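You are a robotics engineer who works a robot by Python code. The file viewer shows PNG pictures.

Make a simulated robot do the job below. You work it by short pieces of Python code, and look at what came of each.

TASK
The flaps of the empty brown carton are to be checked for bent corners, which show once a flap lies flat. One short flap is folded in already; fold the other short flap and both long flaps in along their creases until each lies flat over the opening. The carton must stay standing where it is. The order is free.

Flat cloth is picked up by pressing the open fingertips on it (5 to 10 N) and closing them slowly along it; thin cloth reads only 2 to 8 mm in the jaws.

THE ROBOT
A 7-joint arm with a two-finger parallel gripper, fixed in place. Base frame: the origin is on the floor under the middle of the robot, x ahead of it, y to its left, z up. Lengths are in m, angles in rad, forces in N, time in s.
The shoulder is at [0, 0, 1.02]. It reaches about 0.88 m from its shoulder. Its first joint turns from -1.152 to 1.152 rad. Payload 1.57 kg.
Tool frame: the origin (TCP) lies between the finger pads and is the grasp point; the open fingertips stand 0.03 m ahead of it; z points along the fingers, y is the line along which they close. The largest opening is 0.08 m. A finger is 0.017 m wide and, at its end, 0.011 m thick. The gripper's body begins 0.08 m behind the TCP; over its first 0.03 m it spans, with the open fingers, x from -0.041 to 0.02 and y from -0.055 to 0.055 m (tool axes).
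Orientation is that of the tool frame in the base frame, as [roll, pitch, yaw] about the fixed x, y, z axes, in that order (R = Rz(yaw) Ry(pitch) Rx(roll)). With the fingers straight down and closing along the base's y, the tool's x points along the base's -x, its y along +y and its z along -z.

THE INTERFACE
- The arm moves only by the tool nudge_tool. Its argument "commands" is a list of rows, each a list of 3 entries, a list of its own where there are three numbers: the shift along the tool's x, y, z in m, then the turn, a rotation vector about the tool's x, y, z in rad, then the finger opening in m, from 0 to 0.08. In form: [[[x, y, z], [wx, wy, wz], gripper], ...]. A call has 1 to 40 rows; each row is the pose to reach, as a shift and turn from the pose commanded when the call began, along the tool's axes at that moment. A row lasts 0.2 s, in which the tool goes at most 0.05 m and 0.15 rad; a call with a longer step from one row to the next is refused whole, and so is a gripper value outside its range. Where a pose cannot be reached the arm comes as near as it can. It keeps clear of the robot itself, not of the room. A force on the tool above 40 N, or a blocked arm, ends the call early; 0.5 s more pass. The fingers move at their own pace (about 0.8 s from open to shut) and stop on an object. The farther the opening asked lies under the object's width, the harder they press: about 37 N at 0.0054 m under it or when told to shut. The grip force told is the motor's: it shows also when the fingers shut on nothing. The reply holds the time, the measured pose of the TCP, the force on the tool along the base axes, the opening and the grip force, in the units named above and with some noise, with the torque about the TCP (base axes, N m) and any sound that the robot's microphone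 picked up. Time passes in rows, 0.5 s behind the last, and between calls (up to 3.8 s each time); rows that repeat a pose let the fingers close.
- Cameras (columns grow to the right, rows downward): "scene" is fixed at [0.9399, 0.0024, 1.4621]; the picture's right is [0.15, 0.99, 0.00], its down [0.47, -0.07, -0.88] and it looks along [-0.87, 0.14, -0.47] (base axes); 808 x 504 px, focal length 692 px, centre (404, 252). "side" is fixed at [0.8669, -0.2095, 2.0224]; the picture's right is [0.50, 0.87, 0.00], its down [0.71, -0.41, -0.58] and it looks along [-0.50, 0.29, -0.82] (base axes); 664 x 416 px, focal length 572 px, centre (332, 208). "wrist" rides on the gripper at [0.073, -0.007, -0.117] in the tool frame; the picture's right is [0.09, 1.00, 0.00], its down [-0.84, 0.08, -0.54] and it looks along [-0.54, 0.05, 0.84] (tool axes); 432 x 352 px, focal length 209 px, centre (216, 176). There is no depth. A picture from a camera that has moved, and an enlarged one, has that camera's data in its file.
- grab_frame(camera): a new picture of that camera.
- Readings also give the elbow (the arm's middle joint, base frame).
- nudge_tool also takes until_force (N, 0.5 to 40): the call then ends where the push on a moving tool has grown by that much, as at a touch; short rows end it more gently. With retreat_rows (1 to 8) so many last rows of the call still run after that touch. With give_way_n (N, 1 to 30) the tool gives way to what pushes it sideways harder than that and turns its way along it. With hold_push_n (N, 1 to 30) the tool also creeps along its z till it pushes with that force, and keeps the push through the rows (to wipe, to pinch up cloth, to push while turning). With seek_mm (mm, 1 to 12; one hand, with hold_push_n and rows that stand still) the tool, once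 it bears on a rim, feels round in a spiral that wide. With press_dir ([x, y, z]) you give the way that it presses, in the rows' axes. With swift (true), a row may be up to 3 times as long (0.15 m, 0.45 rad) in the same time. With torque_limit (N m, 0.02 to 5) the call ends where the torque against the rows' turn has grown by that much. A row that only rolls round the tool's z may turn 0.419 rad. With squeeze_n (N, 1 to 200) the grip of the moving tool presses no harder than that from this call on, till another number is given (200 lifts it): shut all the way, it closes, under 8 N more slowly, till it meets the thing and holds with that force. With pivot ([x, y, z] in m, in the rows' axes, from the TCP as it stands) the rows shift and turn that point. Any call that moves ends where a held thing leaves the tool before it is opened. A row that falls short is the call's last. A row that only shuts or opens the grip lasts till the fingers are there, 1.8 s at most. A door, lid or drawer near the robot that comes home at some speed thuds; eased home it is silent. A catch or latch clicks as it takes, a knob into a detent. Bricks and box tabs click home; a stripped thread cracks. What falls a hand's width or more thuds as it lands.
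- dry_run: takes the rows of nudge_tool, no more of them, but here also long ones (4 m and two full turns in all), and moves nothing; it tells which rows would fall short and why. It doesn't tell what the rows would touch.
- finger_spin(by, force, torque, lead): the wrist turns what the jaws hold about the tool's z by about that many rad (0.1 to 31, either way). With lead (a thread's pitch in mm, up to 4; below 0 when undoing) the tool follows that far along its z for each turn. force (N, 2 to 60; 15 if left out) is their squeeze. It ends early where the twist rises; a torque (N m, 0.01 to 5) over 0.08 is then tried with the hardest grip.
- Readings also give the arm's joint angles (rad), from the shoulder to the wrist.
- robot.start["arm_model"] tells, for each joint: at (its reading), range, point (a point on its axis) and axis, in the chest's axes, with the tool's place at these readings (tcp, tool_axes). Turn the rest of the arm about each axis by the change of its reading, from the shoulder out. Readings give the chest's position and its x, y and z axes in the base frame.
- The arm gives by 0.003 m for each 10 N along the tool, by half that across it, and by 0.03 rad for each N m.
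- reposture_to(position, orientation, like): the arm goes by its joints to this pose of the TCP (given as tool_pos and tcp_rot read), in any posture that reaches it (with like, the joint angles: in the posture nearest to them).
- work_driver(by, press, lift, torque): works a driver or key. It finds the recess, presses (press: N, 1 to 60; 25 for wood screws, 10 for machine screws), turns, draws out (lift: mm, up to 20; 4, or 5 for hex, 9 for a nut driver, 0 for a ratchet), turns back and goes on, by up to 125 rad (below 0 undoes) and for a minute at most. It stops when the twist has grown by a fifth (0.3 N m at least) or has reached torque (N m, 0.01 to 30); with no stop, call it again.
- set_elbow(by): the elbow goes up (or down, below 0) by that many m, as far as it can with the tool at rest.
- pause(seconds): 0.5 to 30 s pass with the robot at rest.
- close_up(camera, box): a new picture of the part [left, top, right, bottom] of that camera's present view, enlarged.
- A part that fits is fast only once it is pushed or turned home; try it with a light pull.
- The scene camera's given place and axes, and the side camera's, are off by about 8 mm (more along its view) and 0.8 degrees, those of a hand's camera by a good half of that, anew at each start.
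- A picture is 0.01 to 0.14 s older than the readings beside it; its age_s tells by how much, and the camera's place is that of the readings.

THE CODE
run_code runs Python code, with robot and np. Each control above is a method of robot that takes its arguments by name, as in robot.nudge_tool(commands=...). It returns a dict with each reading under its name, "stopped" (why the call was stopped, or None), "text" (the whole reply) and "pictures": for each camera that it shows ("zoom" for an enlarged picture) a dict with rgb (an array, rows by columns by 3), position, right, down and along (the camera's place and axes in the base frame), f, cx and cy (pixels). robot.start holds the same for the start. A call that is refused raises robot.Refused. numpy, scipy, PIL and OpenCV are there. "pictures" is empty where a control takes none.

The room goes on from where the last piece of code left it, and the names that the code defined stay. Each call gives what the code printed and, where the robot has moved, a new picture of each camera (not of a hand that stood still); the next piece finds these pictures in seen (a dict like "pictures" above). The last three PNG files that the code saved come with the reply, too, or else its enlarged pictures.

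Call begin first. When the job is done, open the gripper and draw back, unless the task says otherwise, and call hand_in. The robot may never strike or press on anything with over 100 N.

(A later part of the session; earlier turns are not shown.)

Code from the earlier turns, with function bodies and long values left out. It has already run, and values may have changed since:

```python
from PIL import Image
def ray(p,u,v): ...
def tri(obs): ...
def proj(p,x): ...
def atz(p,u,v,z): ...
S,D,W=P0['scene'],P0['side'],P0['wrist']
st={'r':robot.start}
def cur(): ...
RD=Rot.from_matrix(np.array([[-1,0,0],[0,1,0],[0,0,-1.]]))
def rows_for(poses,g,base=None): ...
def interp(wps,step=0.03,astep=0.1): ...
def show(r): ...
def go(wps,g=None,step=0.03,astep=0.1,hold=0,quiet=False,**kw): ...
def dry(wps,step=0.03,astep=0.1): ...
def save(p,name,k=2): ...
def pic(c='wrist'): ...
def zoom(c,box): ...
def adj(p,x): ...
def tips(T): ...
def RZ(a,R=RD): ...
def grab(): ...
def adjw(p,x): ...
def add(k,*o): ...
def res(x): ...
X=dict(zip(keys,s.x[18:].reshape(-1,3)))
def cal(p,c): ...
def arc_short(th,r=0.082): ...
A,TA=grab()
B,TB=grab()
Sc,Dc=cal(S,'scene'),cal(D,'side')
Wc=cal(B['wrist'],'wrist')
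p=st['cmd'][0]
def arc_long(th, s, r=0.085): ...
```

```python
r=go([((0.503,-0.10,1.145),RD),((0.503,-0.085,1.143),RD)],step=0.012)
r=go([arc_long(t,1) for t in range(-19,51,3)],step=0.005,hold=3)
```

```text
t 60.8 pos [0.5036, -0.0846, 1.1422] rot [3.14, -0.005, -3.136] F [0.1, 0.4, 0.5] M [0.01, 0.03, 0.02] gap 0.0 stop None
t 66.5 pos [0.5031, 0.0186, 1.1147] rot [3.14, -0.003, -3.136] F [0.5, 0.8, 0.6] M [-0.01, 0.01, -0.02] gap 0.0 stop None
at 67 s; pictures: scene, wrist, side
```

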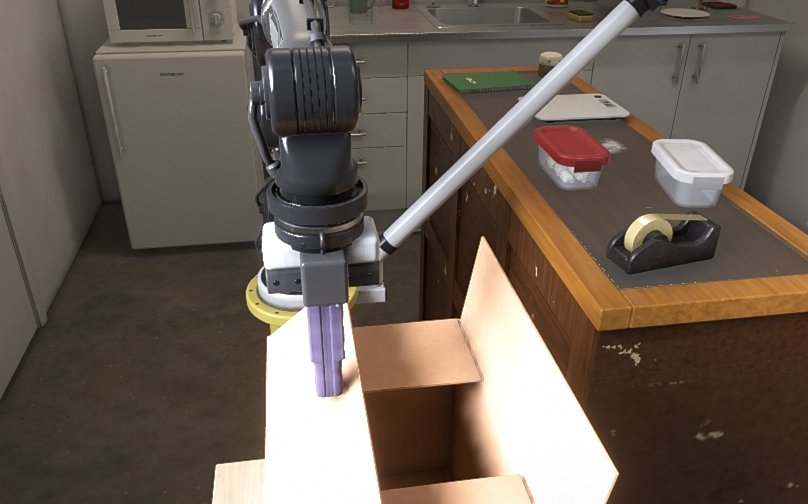

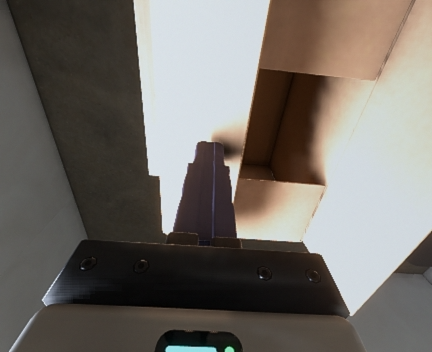

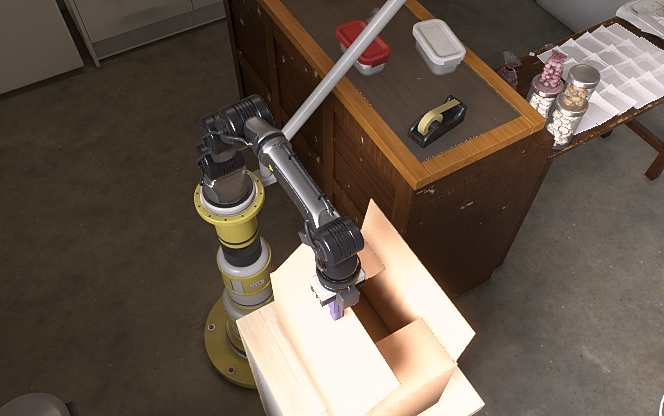

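```python
r=go([arc_long(t,1) for t in list(range(53,84,3))+[85,86]],step=0.005,hold=4)
save(pic('scene'),'s.png')
for th in(80,83,86,90,93):
    t=np.radians(th)
    print(th,(proj(Sc,(0.3425,-0.037+0.104*np.sin(t),1.030+0.104*np.cos(t)))*2).round())
```

```text
t 70.0 pos [0.5028, 0.0384, 1.0669] rot [3.14, -0.005, -3.136] F [0.6, -0.1, -0.6] M [0.01, -0.02, -0.01] gap 0.0 stop None
80 [731. 631.]
83 [733. 639.]
86 [734. 647.]
90 [734. 659.]
93 [734. 667.]
at 70 s; pictures: scene, wrist, side, s.png
```

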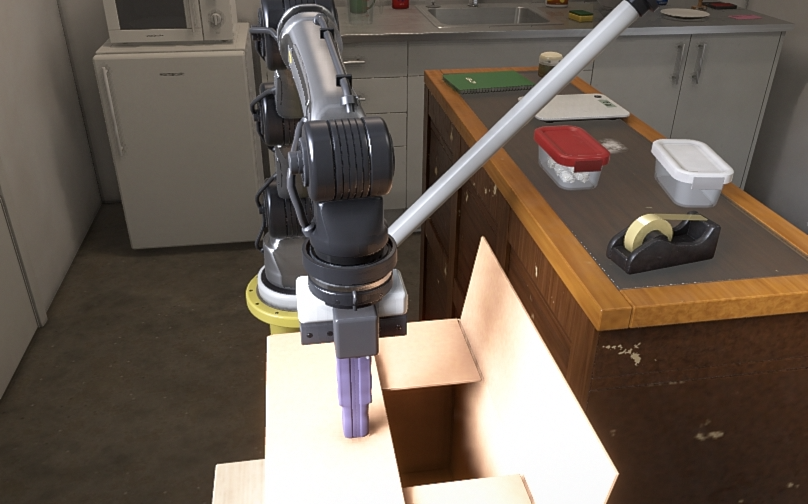

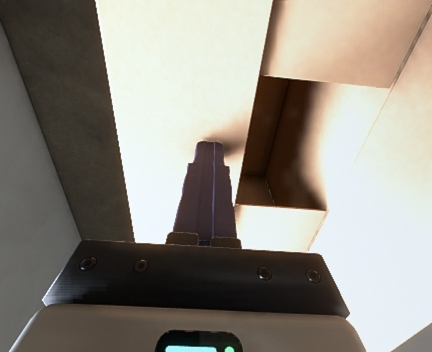

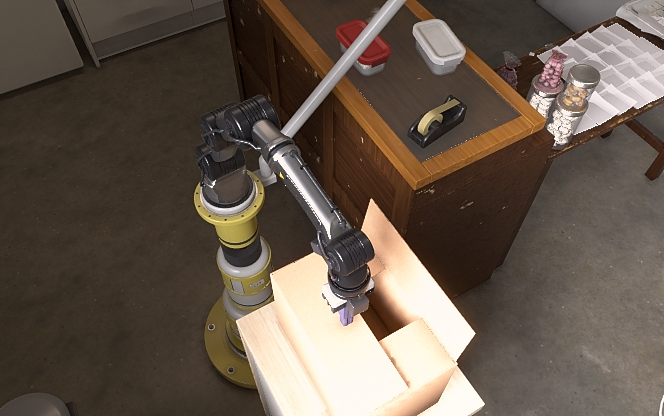

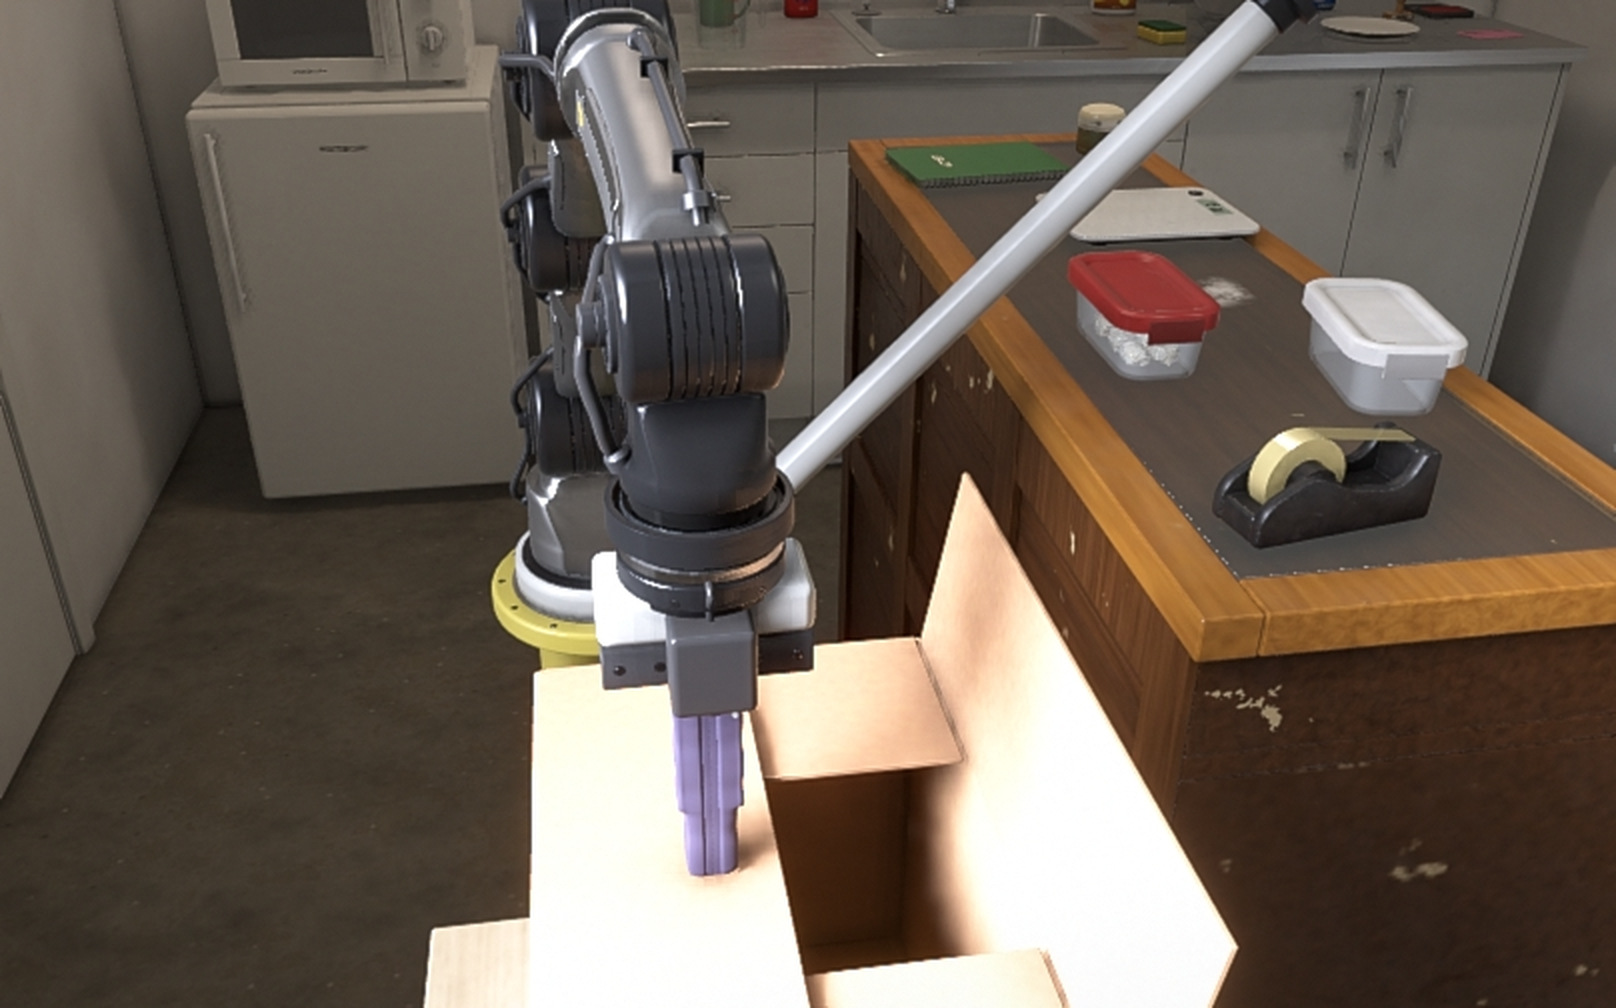

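```python
for t in (88,89.5):
    r=go([arc_long(t,1)],step=0.001,hold=5)
    if r['force'][2]>2.5: break
p=st['cmd'][0]
r=go([(p+[0,0,0.03],RD),((0.503,0.06,1.20),RD),((0.503,0.225,1.20),RD)],step=0.02,hold=2)
dry([((0.503,0.225,1.145),RD)]+[arc_long(t,-1) for t in range(-20,91,10)])
save(pic('scene'),'s.png')
```

```text
t 71.7 pos [0.5024, 0.038, 1.0653] rot [3.14, -0.005, -3.136] F [0.0, -0.3, -0.8] M [0.0, 0.01, -0.01] gap 0.0 stop None
t 73.4 pos [0.5027, 0.0395, 1.0624] rot [3.14, -0.005, -3.136] F [0.0, -0.1, 0.4] M [0.04, -0.01, 0.01] gap 0.0 stop None
OFF [-0.0012 -0.063  -0.002 ]
t 76.7 pos [0.5018, 0.162, 1.198] rot [-3.139, 0.005, -3.135] F [-0.5, 0.9, -0.2] M [-0.03, 0.0, 0.02] gap 0.0 stop None
every row is in reach
at 77 s; pictures: scene, wrist, side, s.png
```

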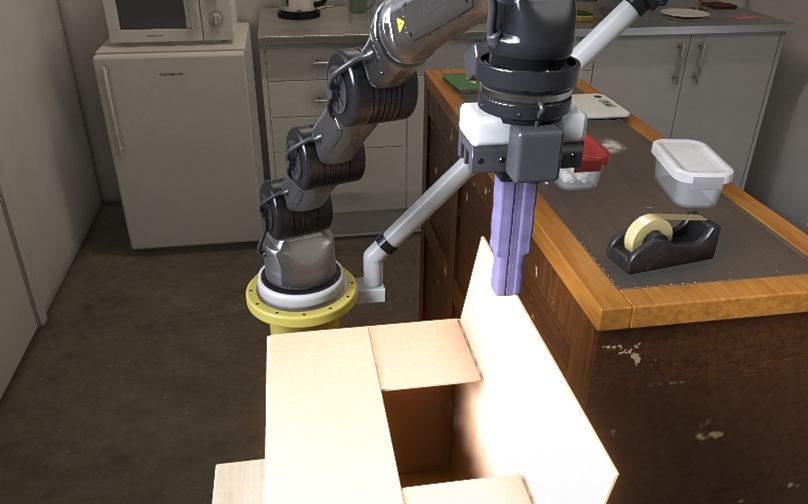

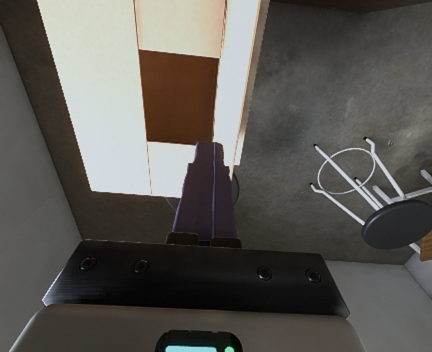

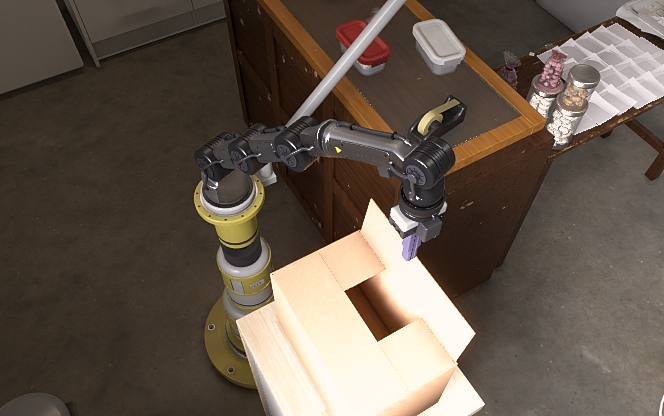

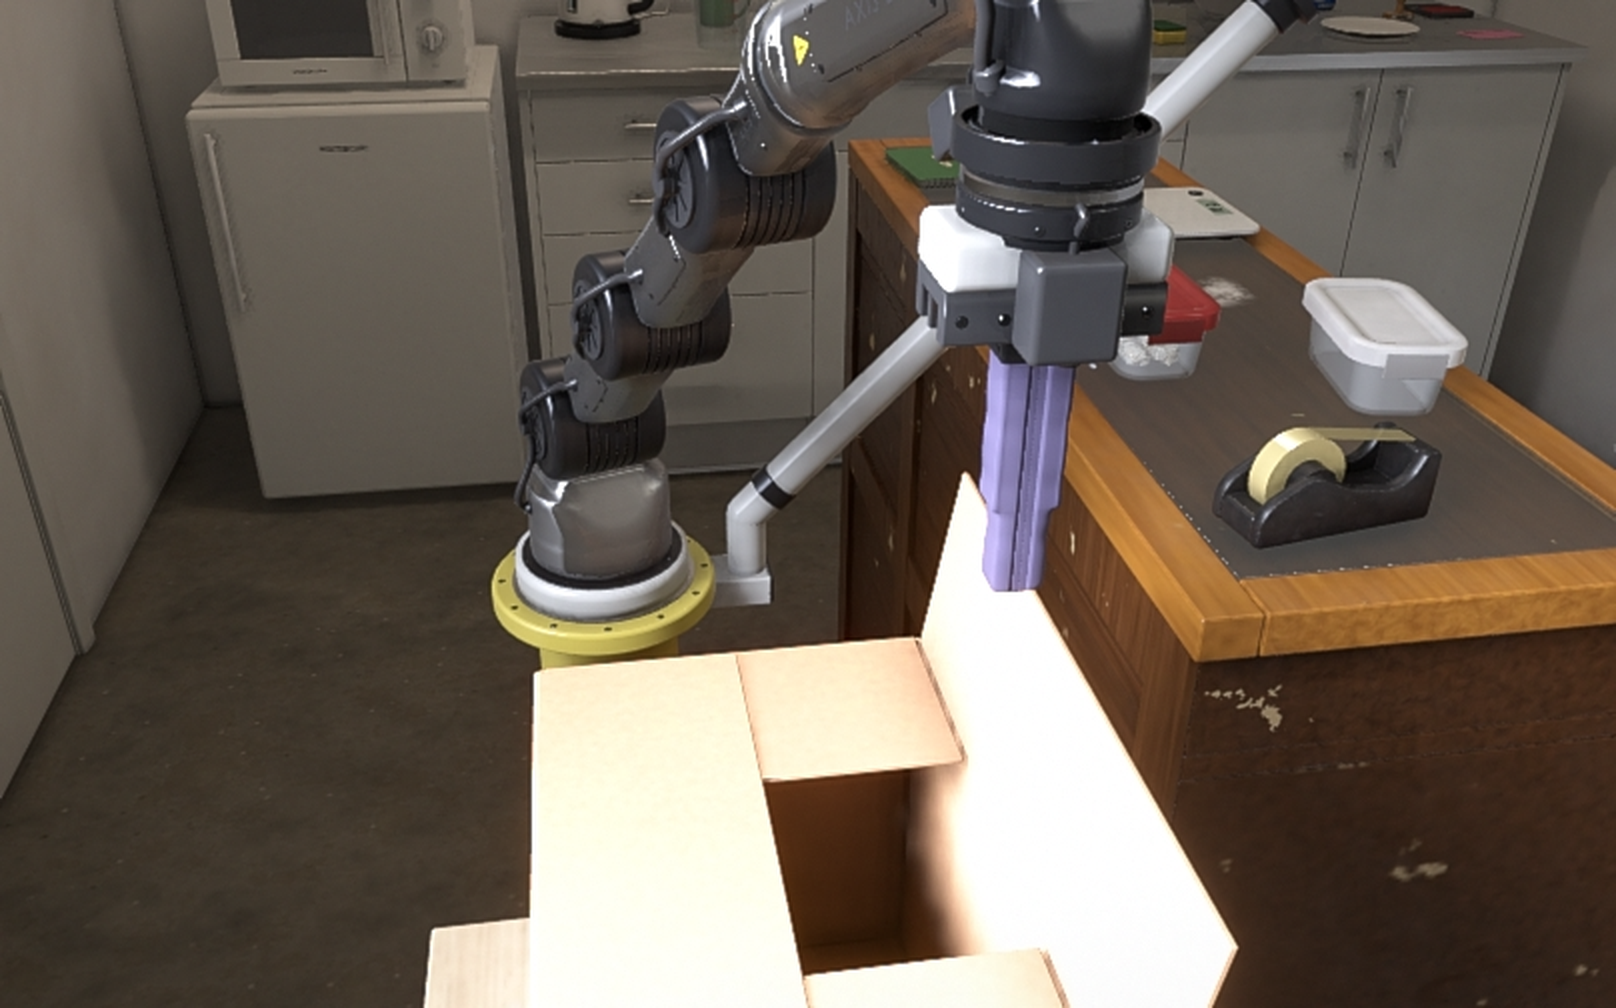

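```python
print(r['text'])
dry([((0.47,0.17,1.195),RD),((0.47,0.225,1.185),RD),((0.48,0.225,1.145),RD),((0.50,0.215,1.143),RD)]+[arc_long(t,-1) for t in range(-19,91,10)],step=0.015)
```

```text
time_s: 76.7
tool_pos: [0.5018, 0.162, 1.198]
tcp_rot: [-3.139, 0.005, -3.135]
force: [-0.5, 0.9, -0.2]
moment: [-0.03, 0.0, 0.02]
finger_gap: 0.0
grip_force: 6.7
joint angles: [-0.312, 0.812, -0.112, 0.435, -0.003, 2.004, 0.307]
elbow: [0.2617, 0.0835, 1.2674]
out of reach, approached as far as the arm can: row 14 (row 14: joint 6 at its end (1 is at the shoulder); short by 0.01 m and 0.0 rad)
joints allow a turn about the tool's z of: [2.618, -3.316]
chest position: [0.0001, -0.0001, 1.0199]
chest axes: [[1.0, 0.0, 0.0], [0.0, 1.0, 0.0], [0.0, 0.0, 1.0]]
every row is in reach
at 77 s; pictures: scene, wrist, side
```

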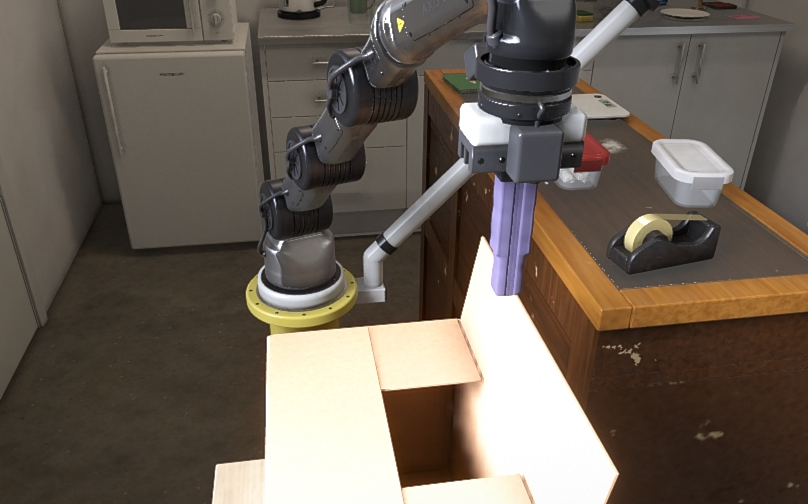

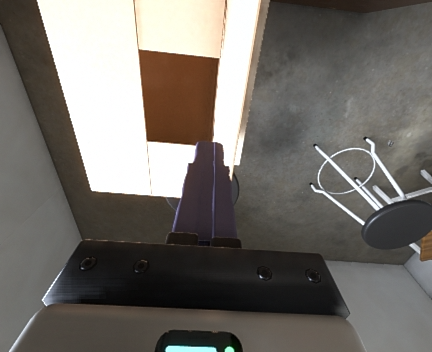

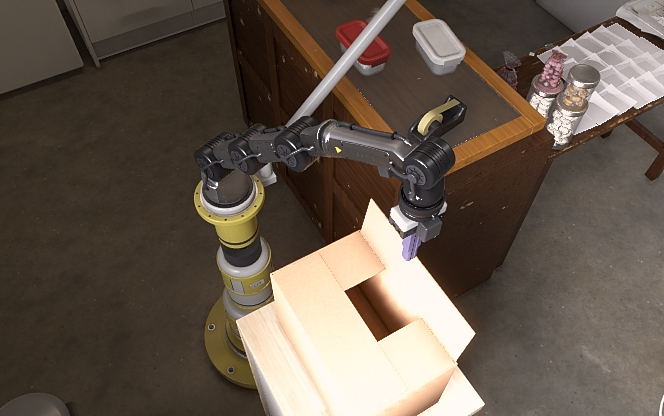

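```python
r=go([((0.47,0.17,1.195),RD),((0.47,0.225,1.185),RD)],step=0.015,hold=1)
assert abs(r['tool_pos'][1]-0.225)<0.004
r=go([((0.48,0.225,1.145),RD),((0.50,0.215,1.143),RD)],step=0.012,hold=1)
assert abs(r['tool_pos'][2]-1.143)<0.004
r=go([arc_long(t,-1) for t in range(-19,51,3)],step=0.005,hold=3)
```

```text
t 78.6 pos [0.47, 0.2249, 1.1845] rot [-3.139, -0.007, 3.138] F [0.3, 0.0, 0.0] M [-0.02, 0.02, 0.01] gap 0.0 stop None
t 80.2 pos [0.4993, 0.2142, 1.1425] rot [-3.141, -0.007, 3.138] F [-0.1, 0.4, -0.7] M [-0.02, 0.01, 0.0] gap 0.0 stop None
t 85.9 pos [0.5014, 0.1157, 1.1142] rot [-3.141, -0.007, 3.138] F [-0.8, -0.2, -0.5] M [0.0, -0.04, -0.02] gap 0.0 stop None
at 86 s; pictures: scene, wrist, side
```

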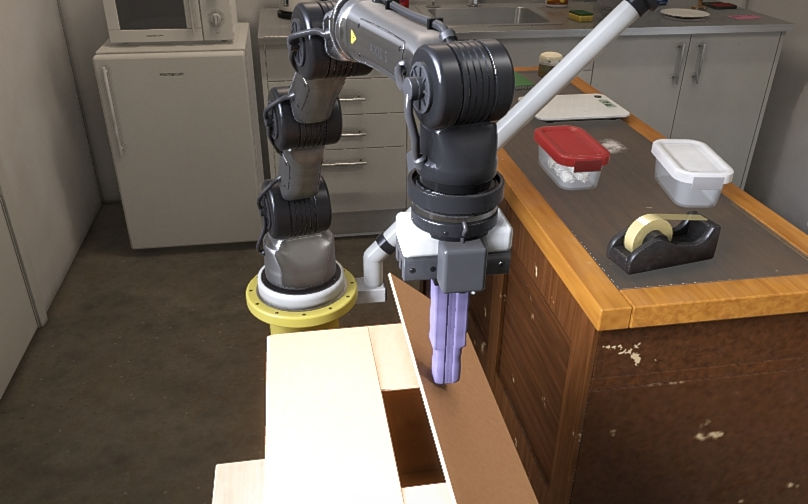

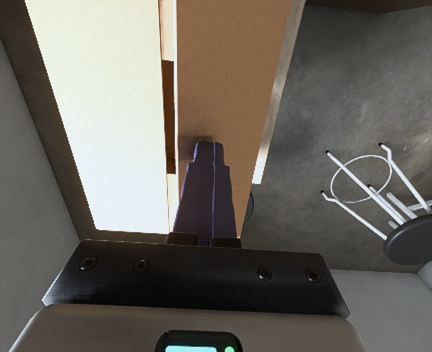

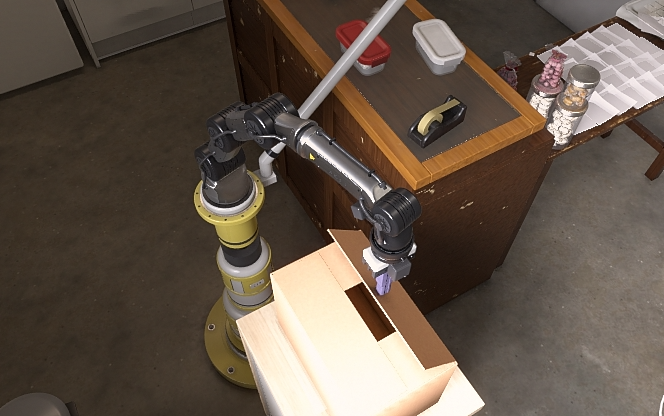

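```python
r=go([arc_long(t,-1) for t in list(range(53,84,3))+[85,86]],step=0.005,hold=4)
for t in (88,89.5):
    if r['force'][2]>2.5: break
    r=go([arc_long(t,-1)],step=0.001,hold=5)
p=st['cmd'][0]
r=go([(p+[0,0,0.03],RD),((0.40,0.066,1.20),RD),((0.31,0.066,1.22),RD)],step=0.02,hold=2)
r=go([((0.31,0.066,1.22),RD)],g=0.08,hold=5)
E,TE=grab()
save(E['wrist'],'w.png',3)
save(zoom('scene',[230,290,570,504]),'s.png',2)
save(zoom('side',[230,200,500,416]),'d.png',2)
```

```text
t 89.4 pos [0.5024, 0.0948, 1.0681] rot [-3.141, -0.007, 3.138] F [-1.0, 0.3, 0.5] M [0.0, 0.01, 0.02] gap 0.0 stop None
t 91.1 pos [0.5023, 0.095, 1.0652] rot [-3.141, -0.007, 3.138] F [1.0, -0.6, -0.5] M [0.01, -0.01, 0.01] gap 0.0 stop None
t 92.8 pos [0.5014, 0.0958, 1.0619] rot [-3.141, -0.007, 3.138] F [-0.3, 0.6, 0.5] M [-0.03, 0.01, -0.03] gap 0.0 stop None
t 96.3 pos [0.3085, 0.0673, 1.2205] rot [-3.139, -0.007, 3.138] F [-0.1, 0.3, -0.7] M [0.0, 0.03, 0.04] gap 0.0 stop None
t 98.3 pos [0.3085, 0.0674, 1.2205] rot [3.14, -0.005, 3.139] F [-1.0, -0.4, 0.6] M [0.0, -0.02, -0.01] gap 0.0795 stop None
at 98 s; pictures: scene, wrist, side, w.png, s.png, d.png
```

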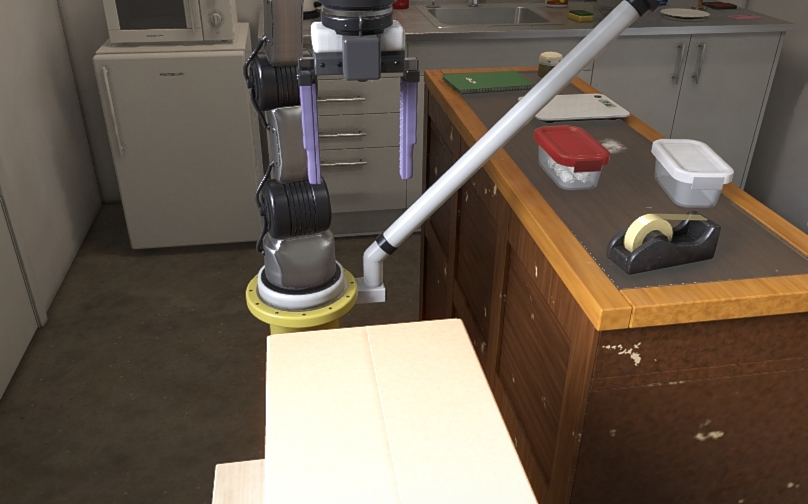

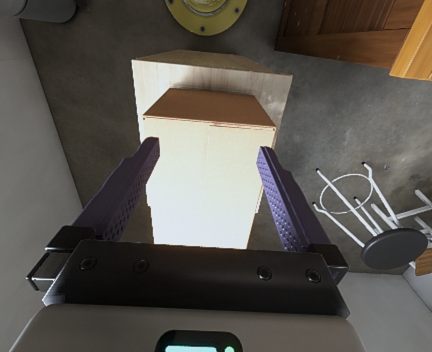

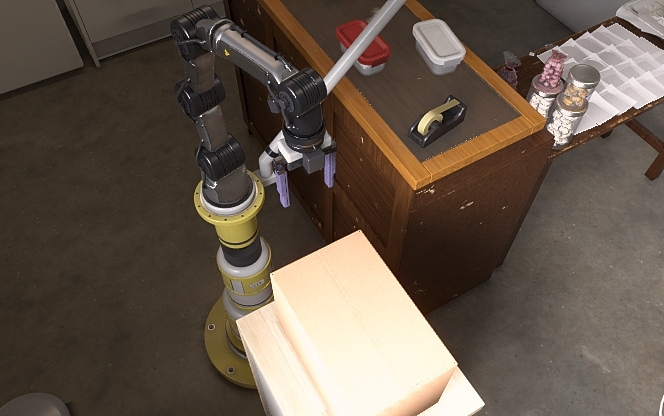

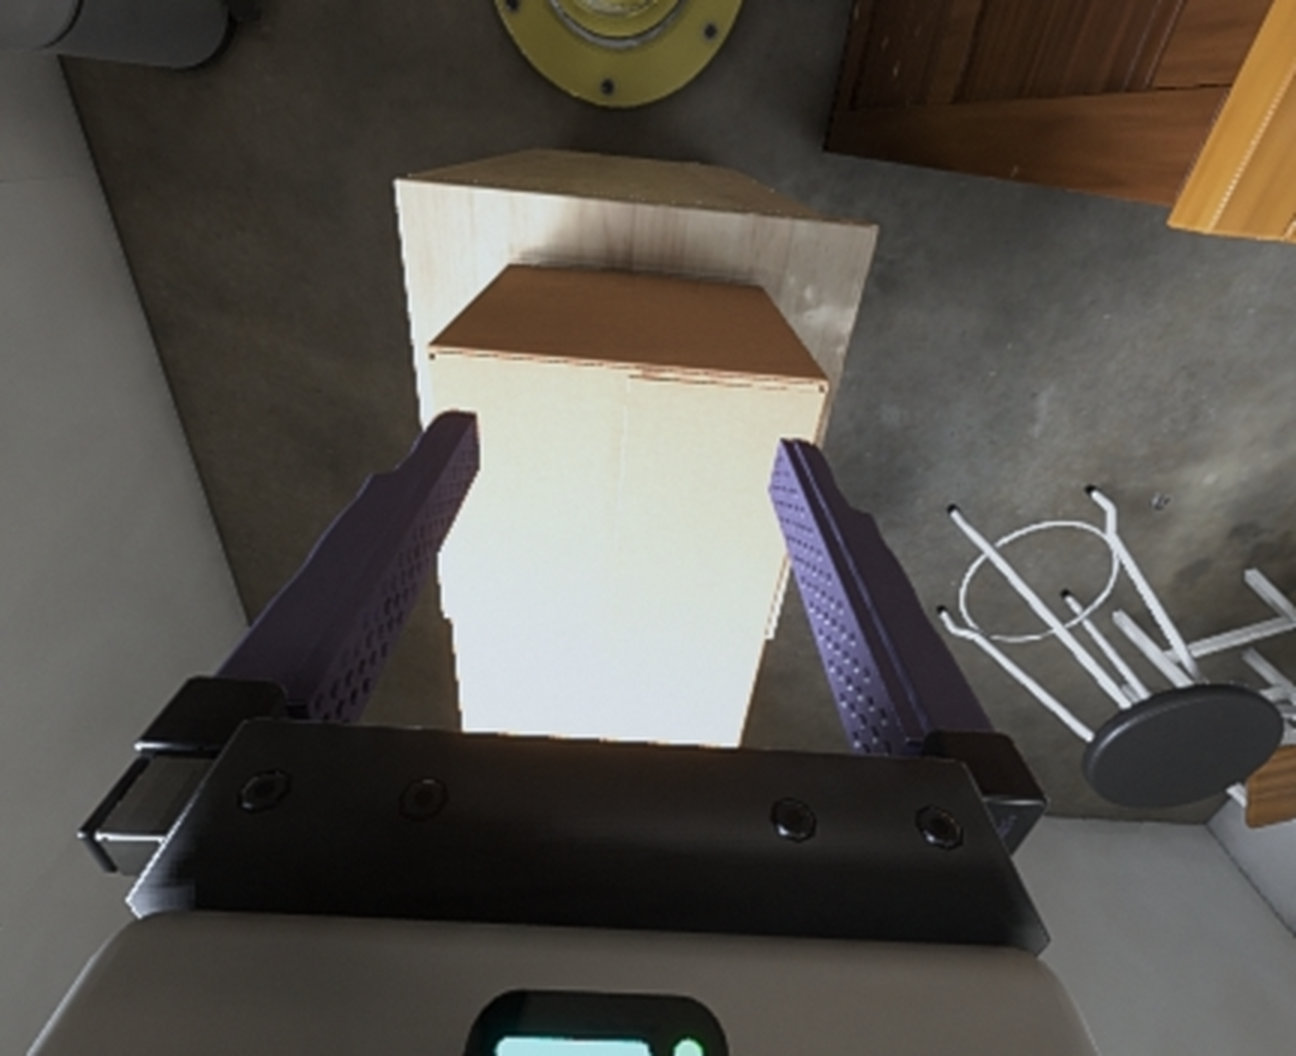

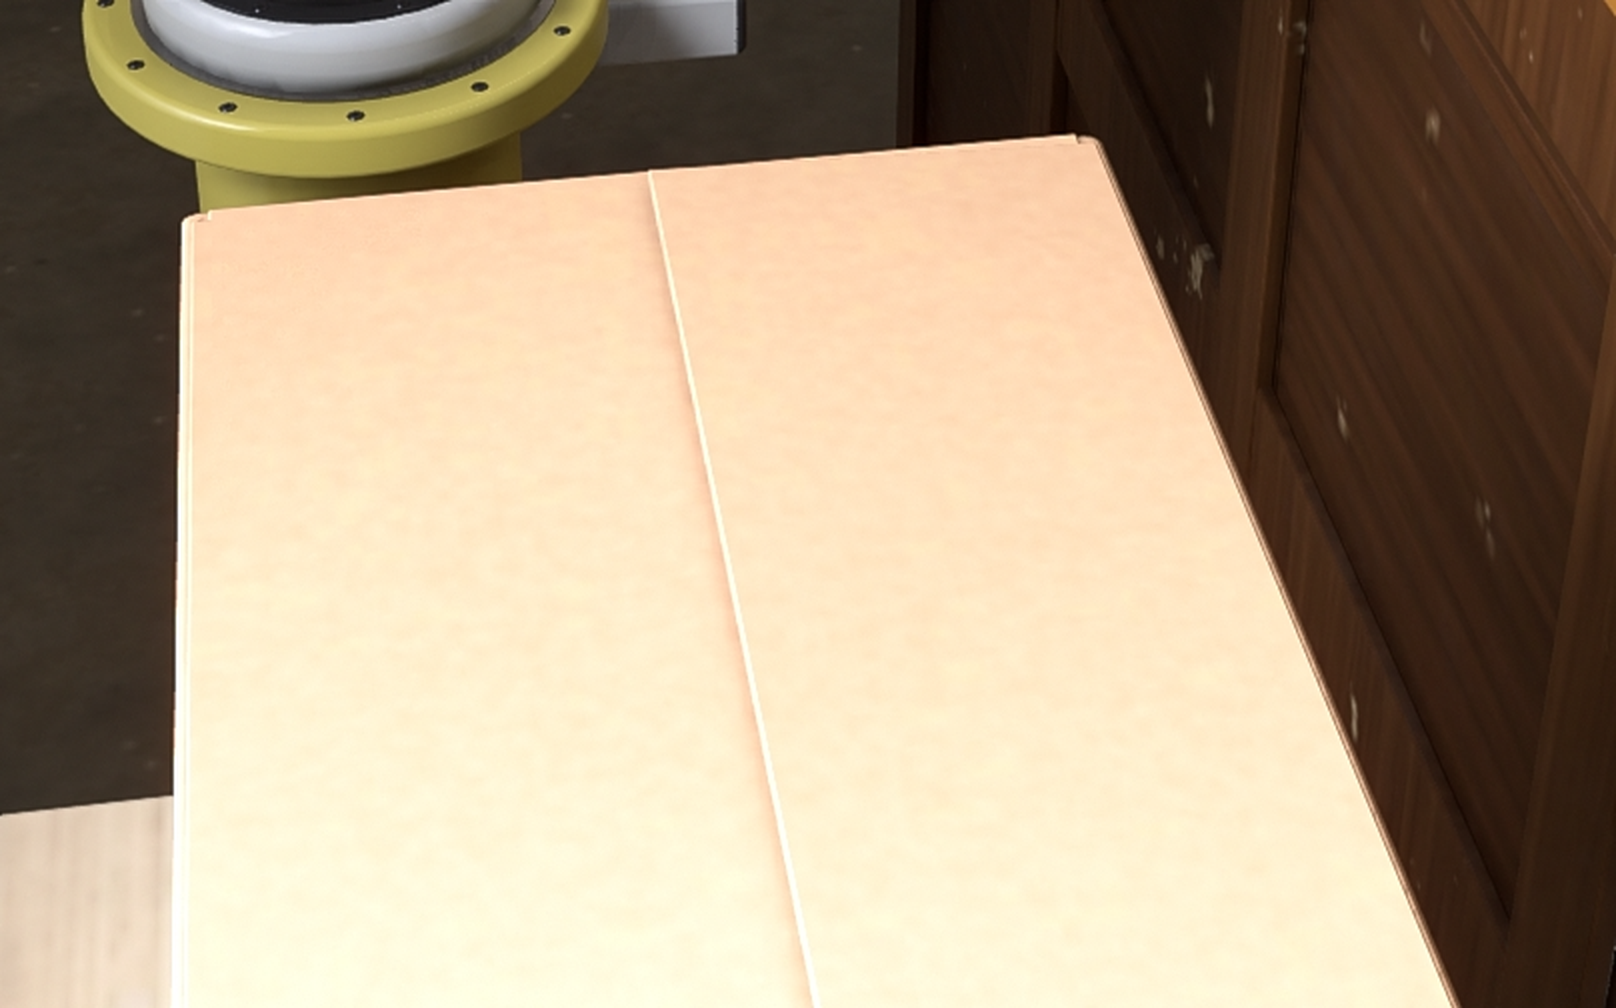

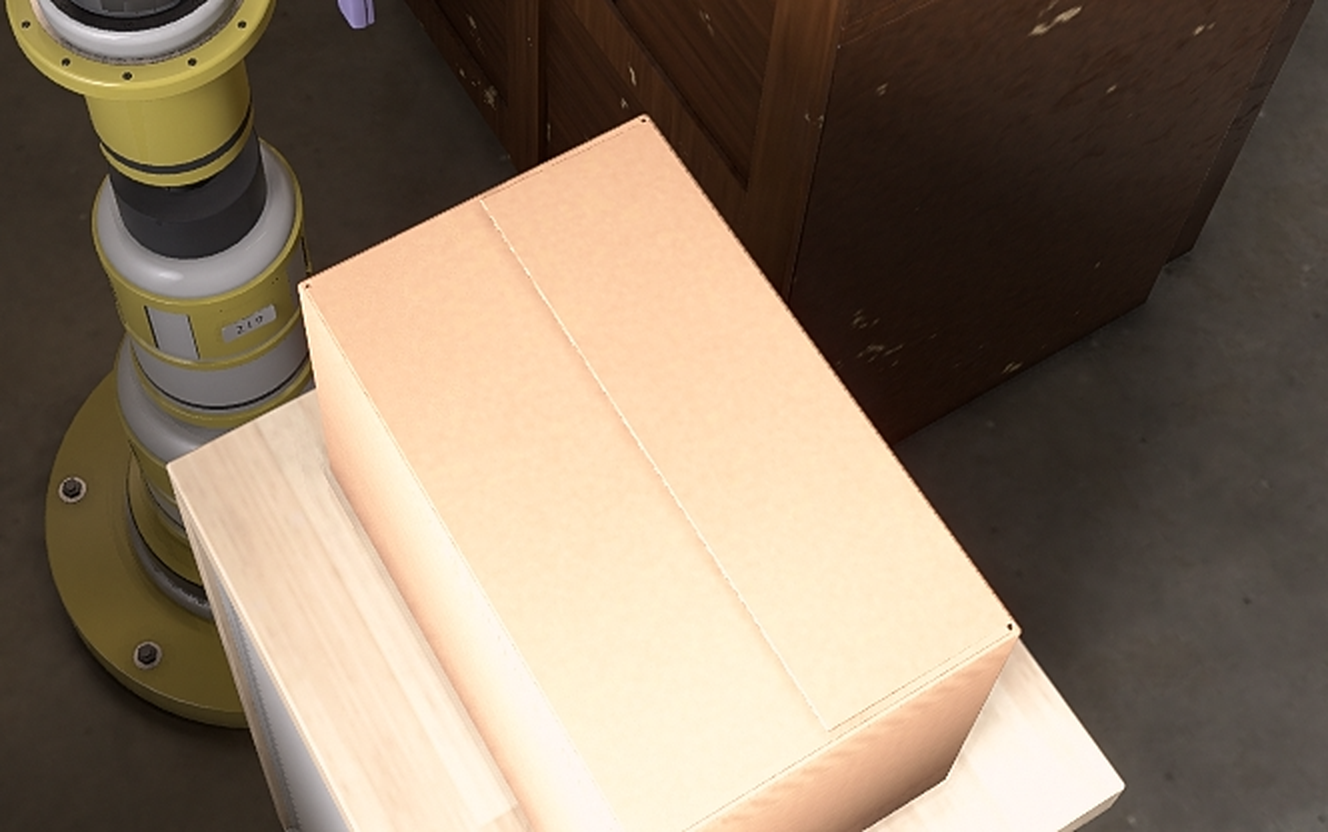

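```python
r=go([((0.30,0.066,1.26),RD)],step=0.02,hold=1)
robot.pause(seconds=10)
Wc=cal(E['wrist'],'wrist')
for k,(u,v) in {'bottom L':(510,265),'bottom R':(764,286),'crease L':(429,345),'crease R':(828,381)}.items():
    print(k,(atz(Wc,u/3,v/3,X[k][2])-X[k]).round(4))
save(zoom('scene',[230,290,570,504]),'s.png',1)
save(zoom('side',[230,200,500,416]),'d.png',1)
```

```text
t 99.3 pos [0.2983, 0.0664, 1.26] rot [3.14, -0.003, 3.139] F [0.0, 0.1, -1.4] M [-0.01, 0.02, 0.0] gap 0.0795 stop None
bottom L [ 0.001  -0.0025  0.    ]
bottom R [-0.001  -0.0017  0.    ]
crease L [-0.0015 -0.0013  0.    ]
crease R [-0.0007 -0.0028  0.    ]
at 109 s; pictures: scene, wrist, side, s.png, d.png
```

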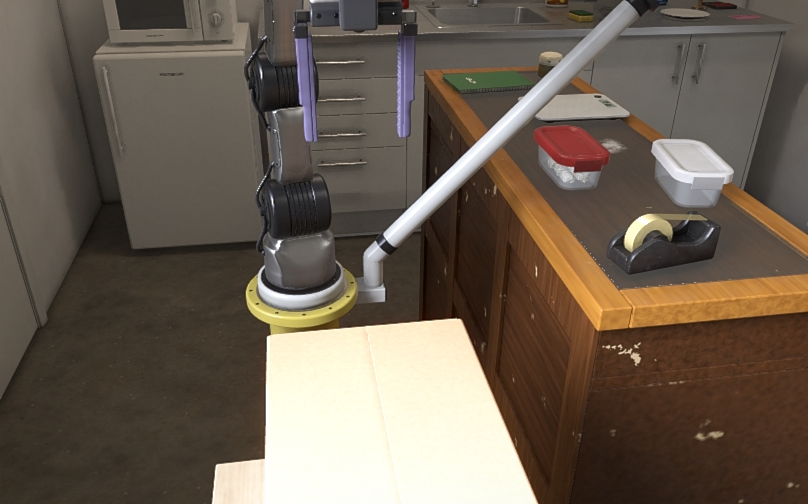

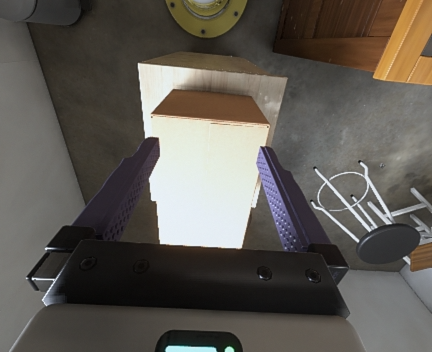

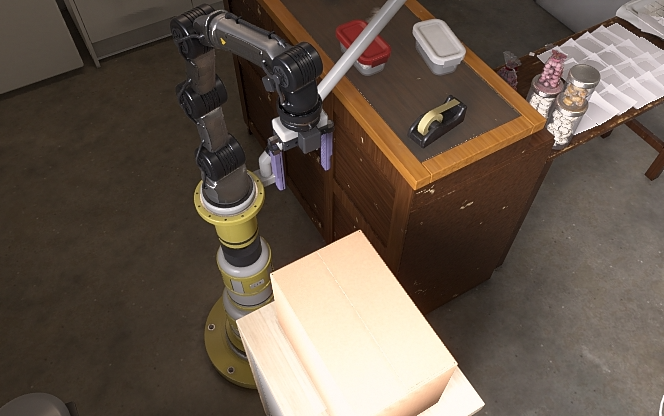

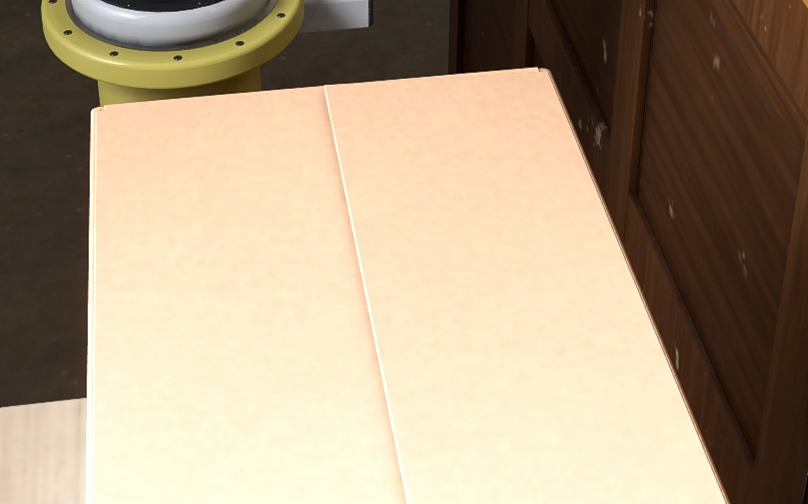

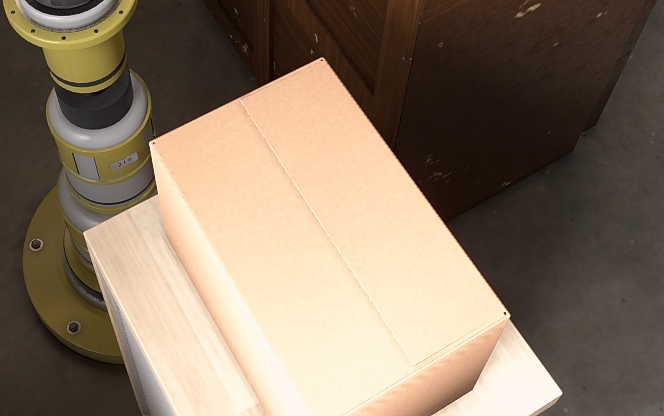

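Request:
hand_in()

```text
Handed in.
```

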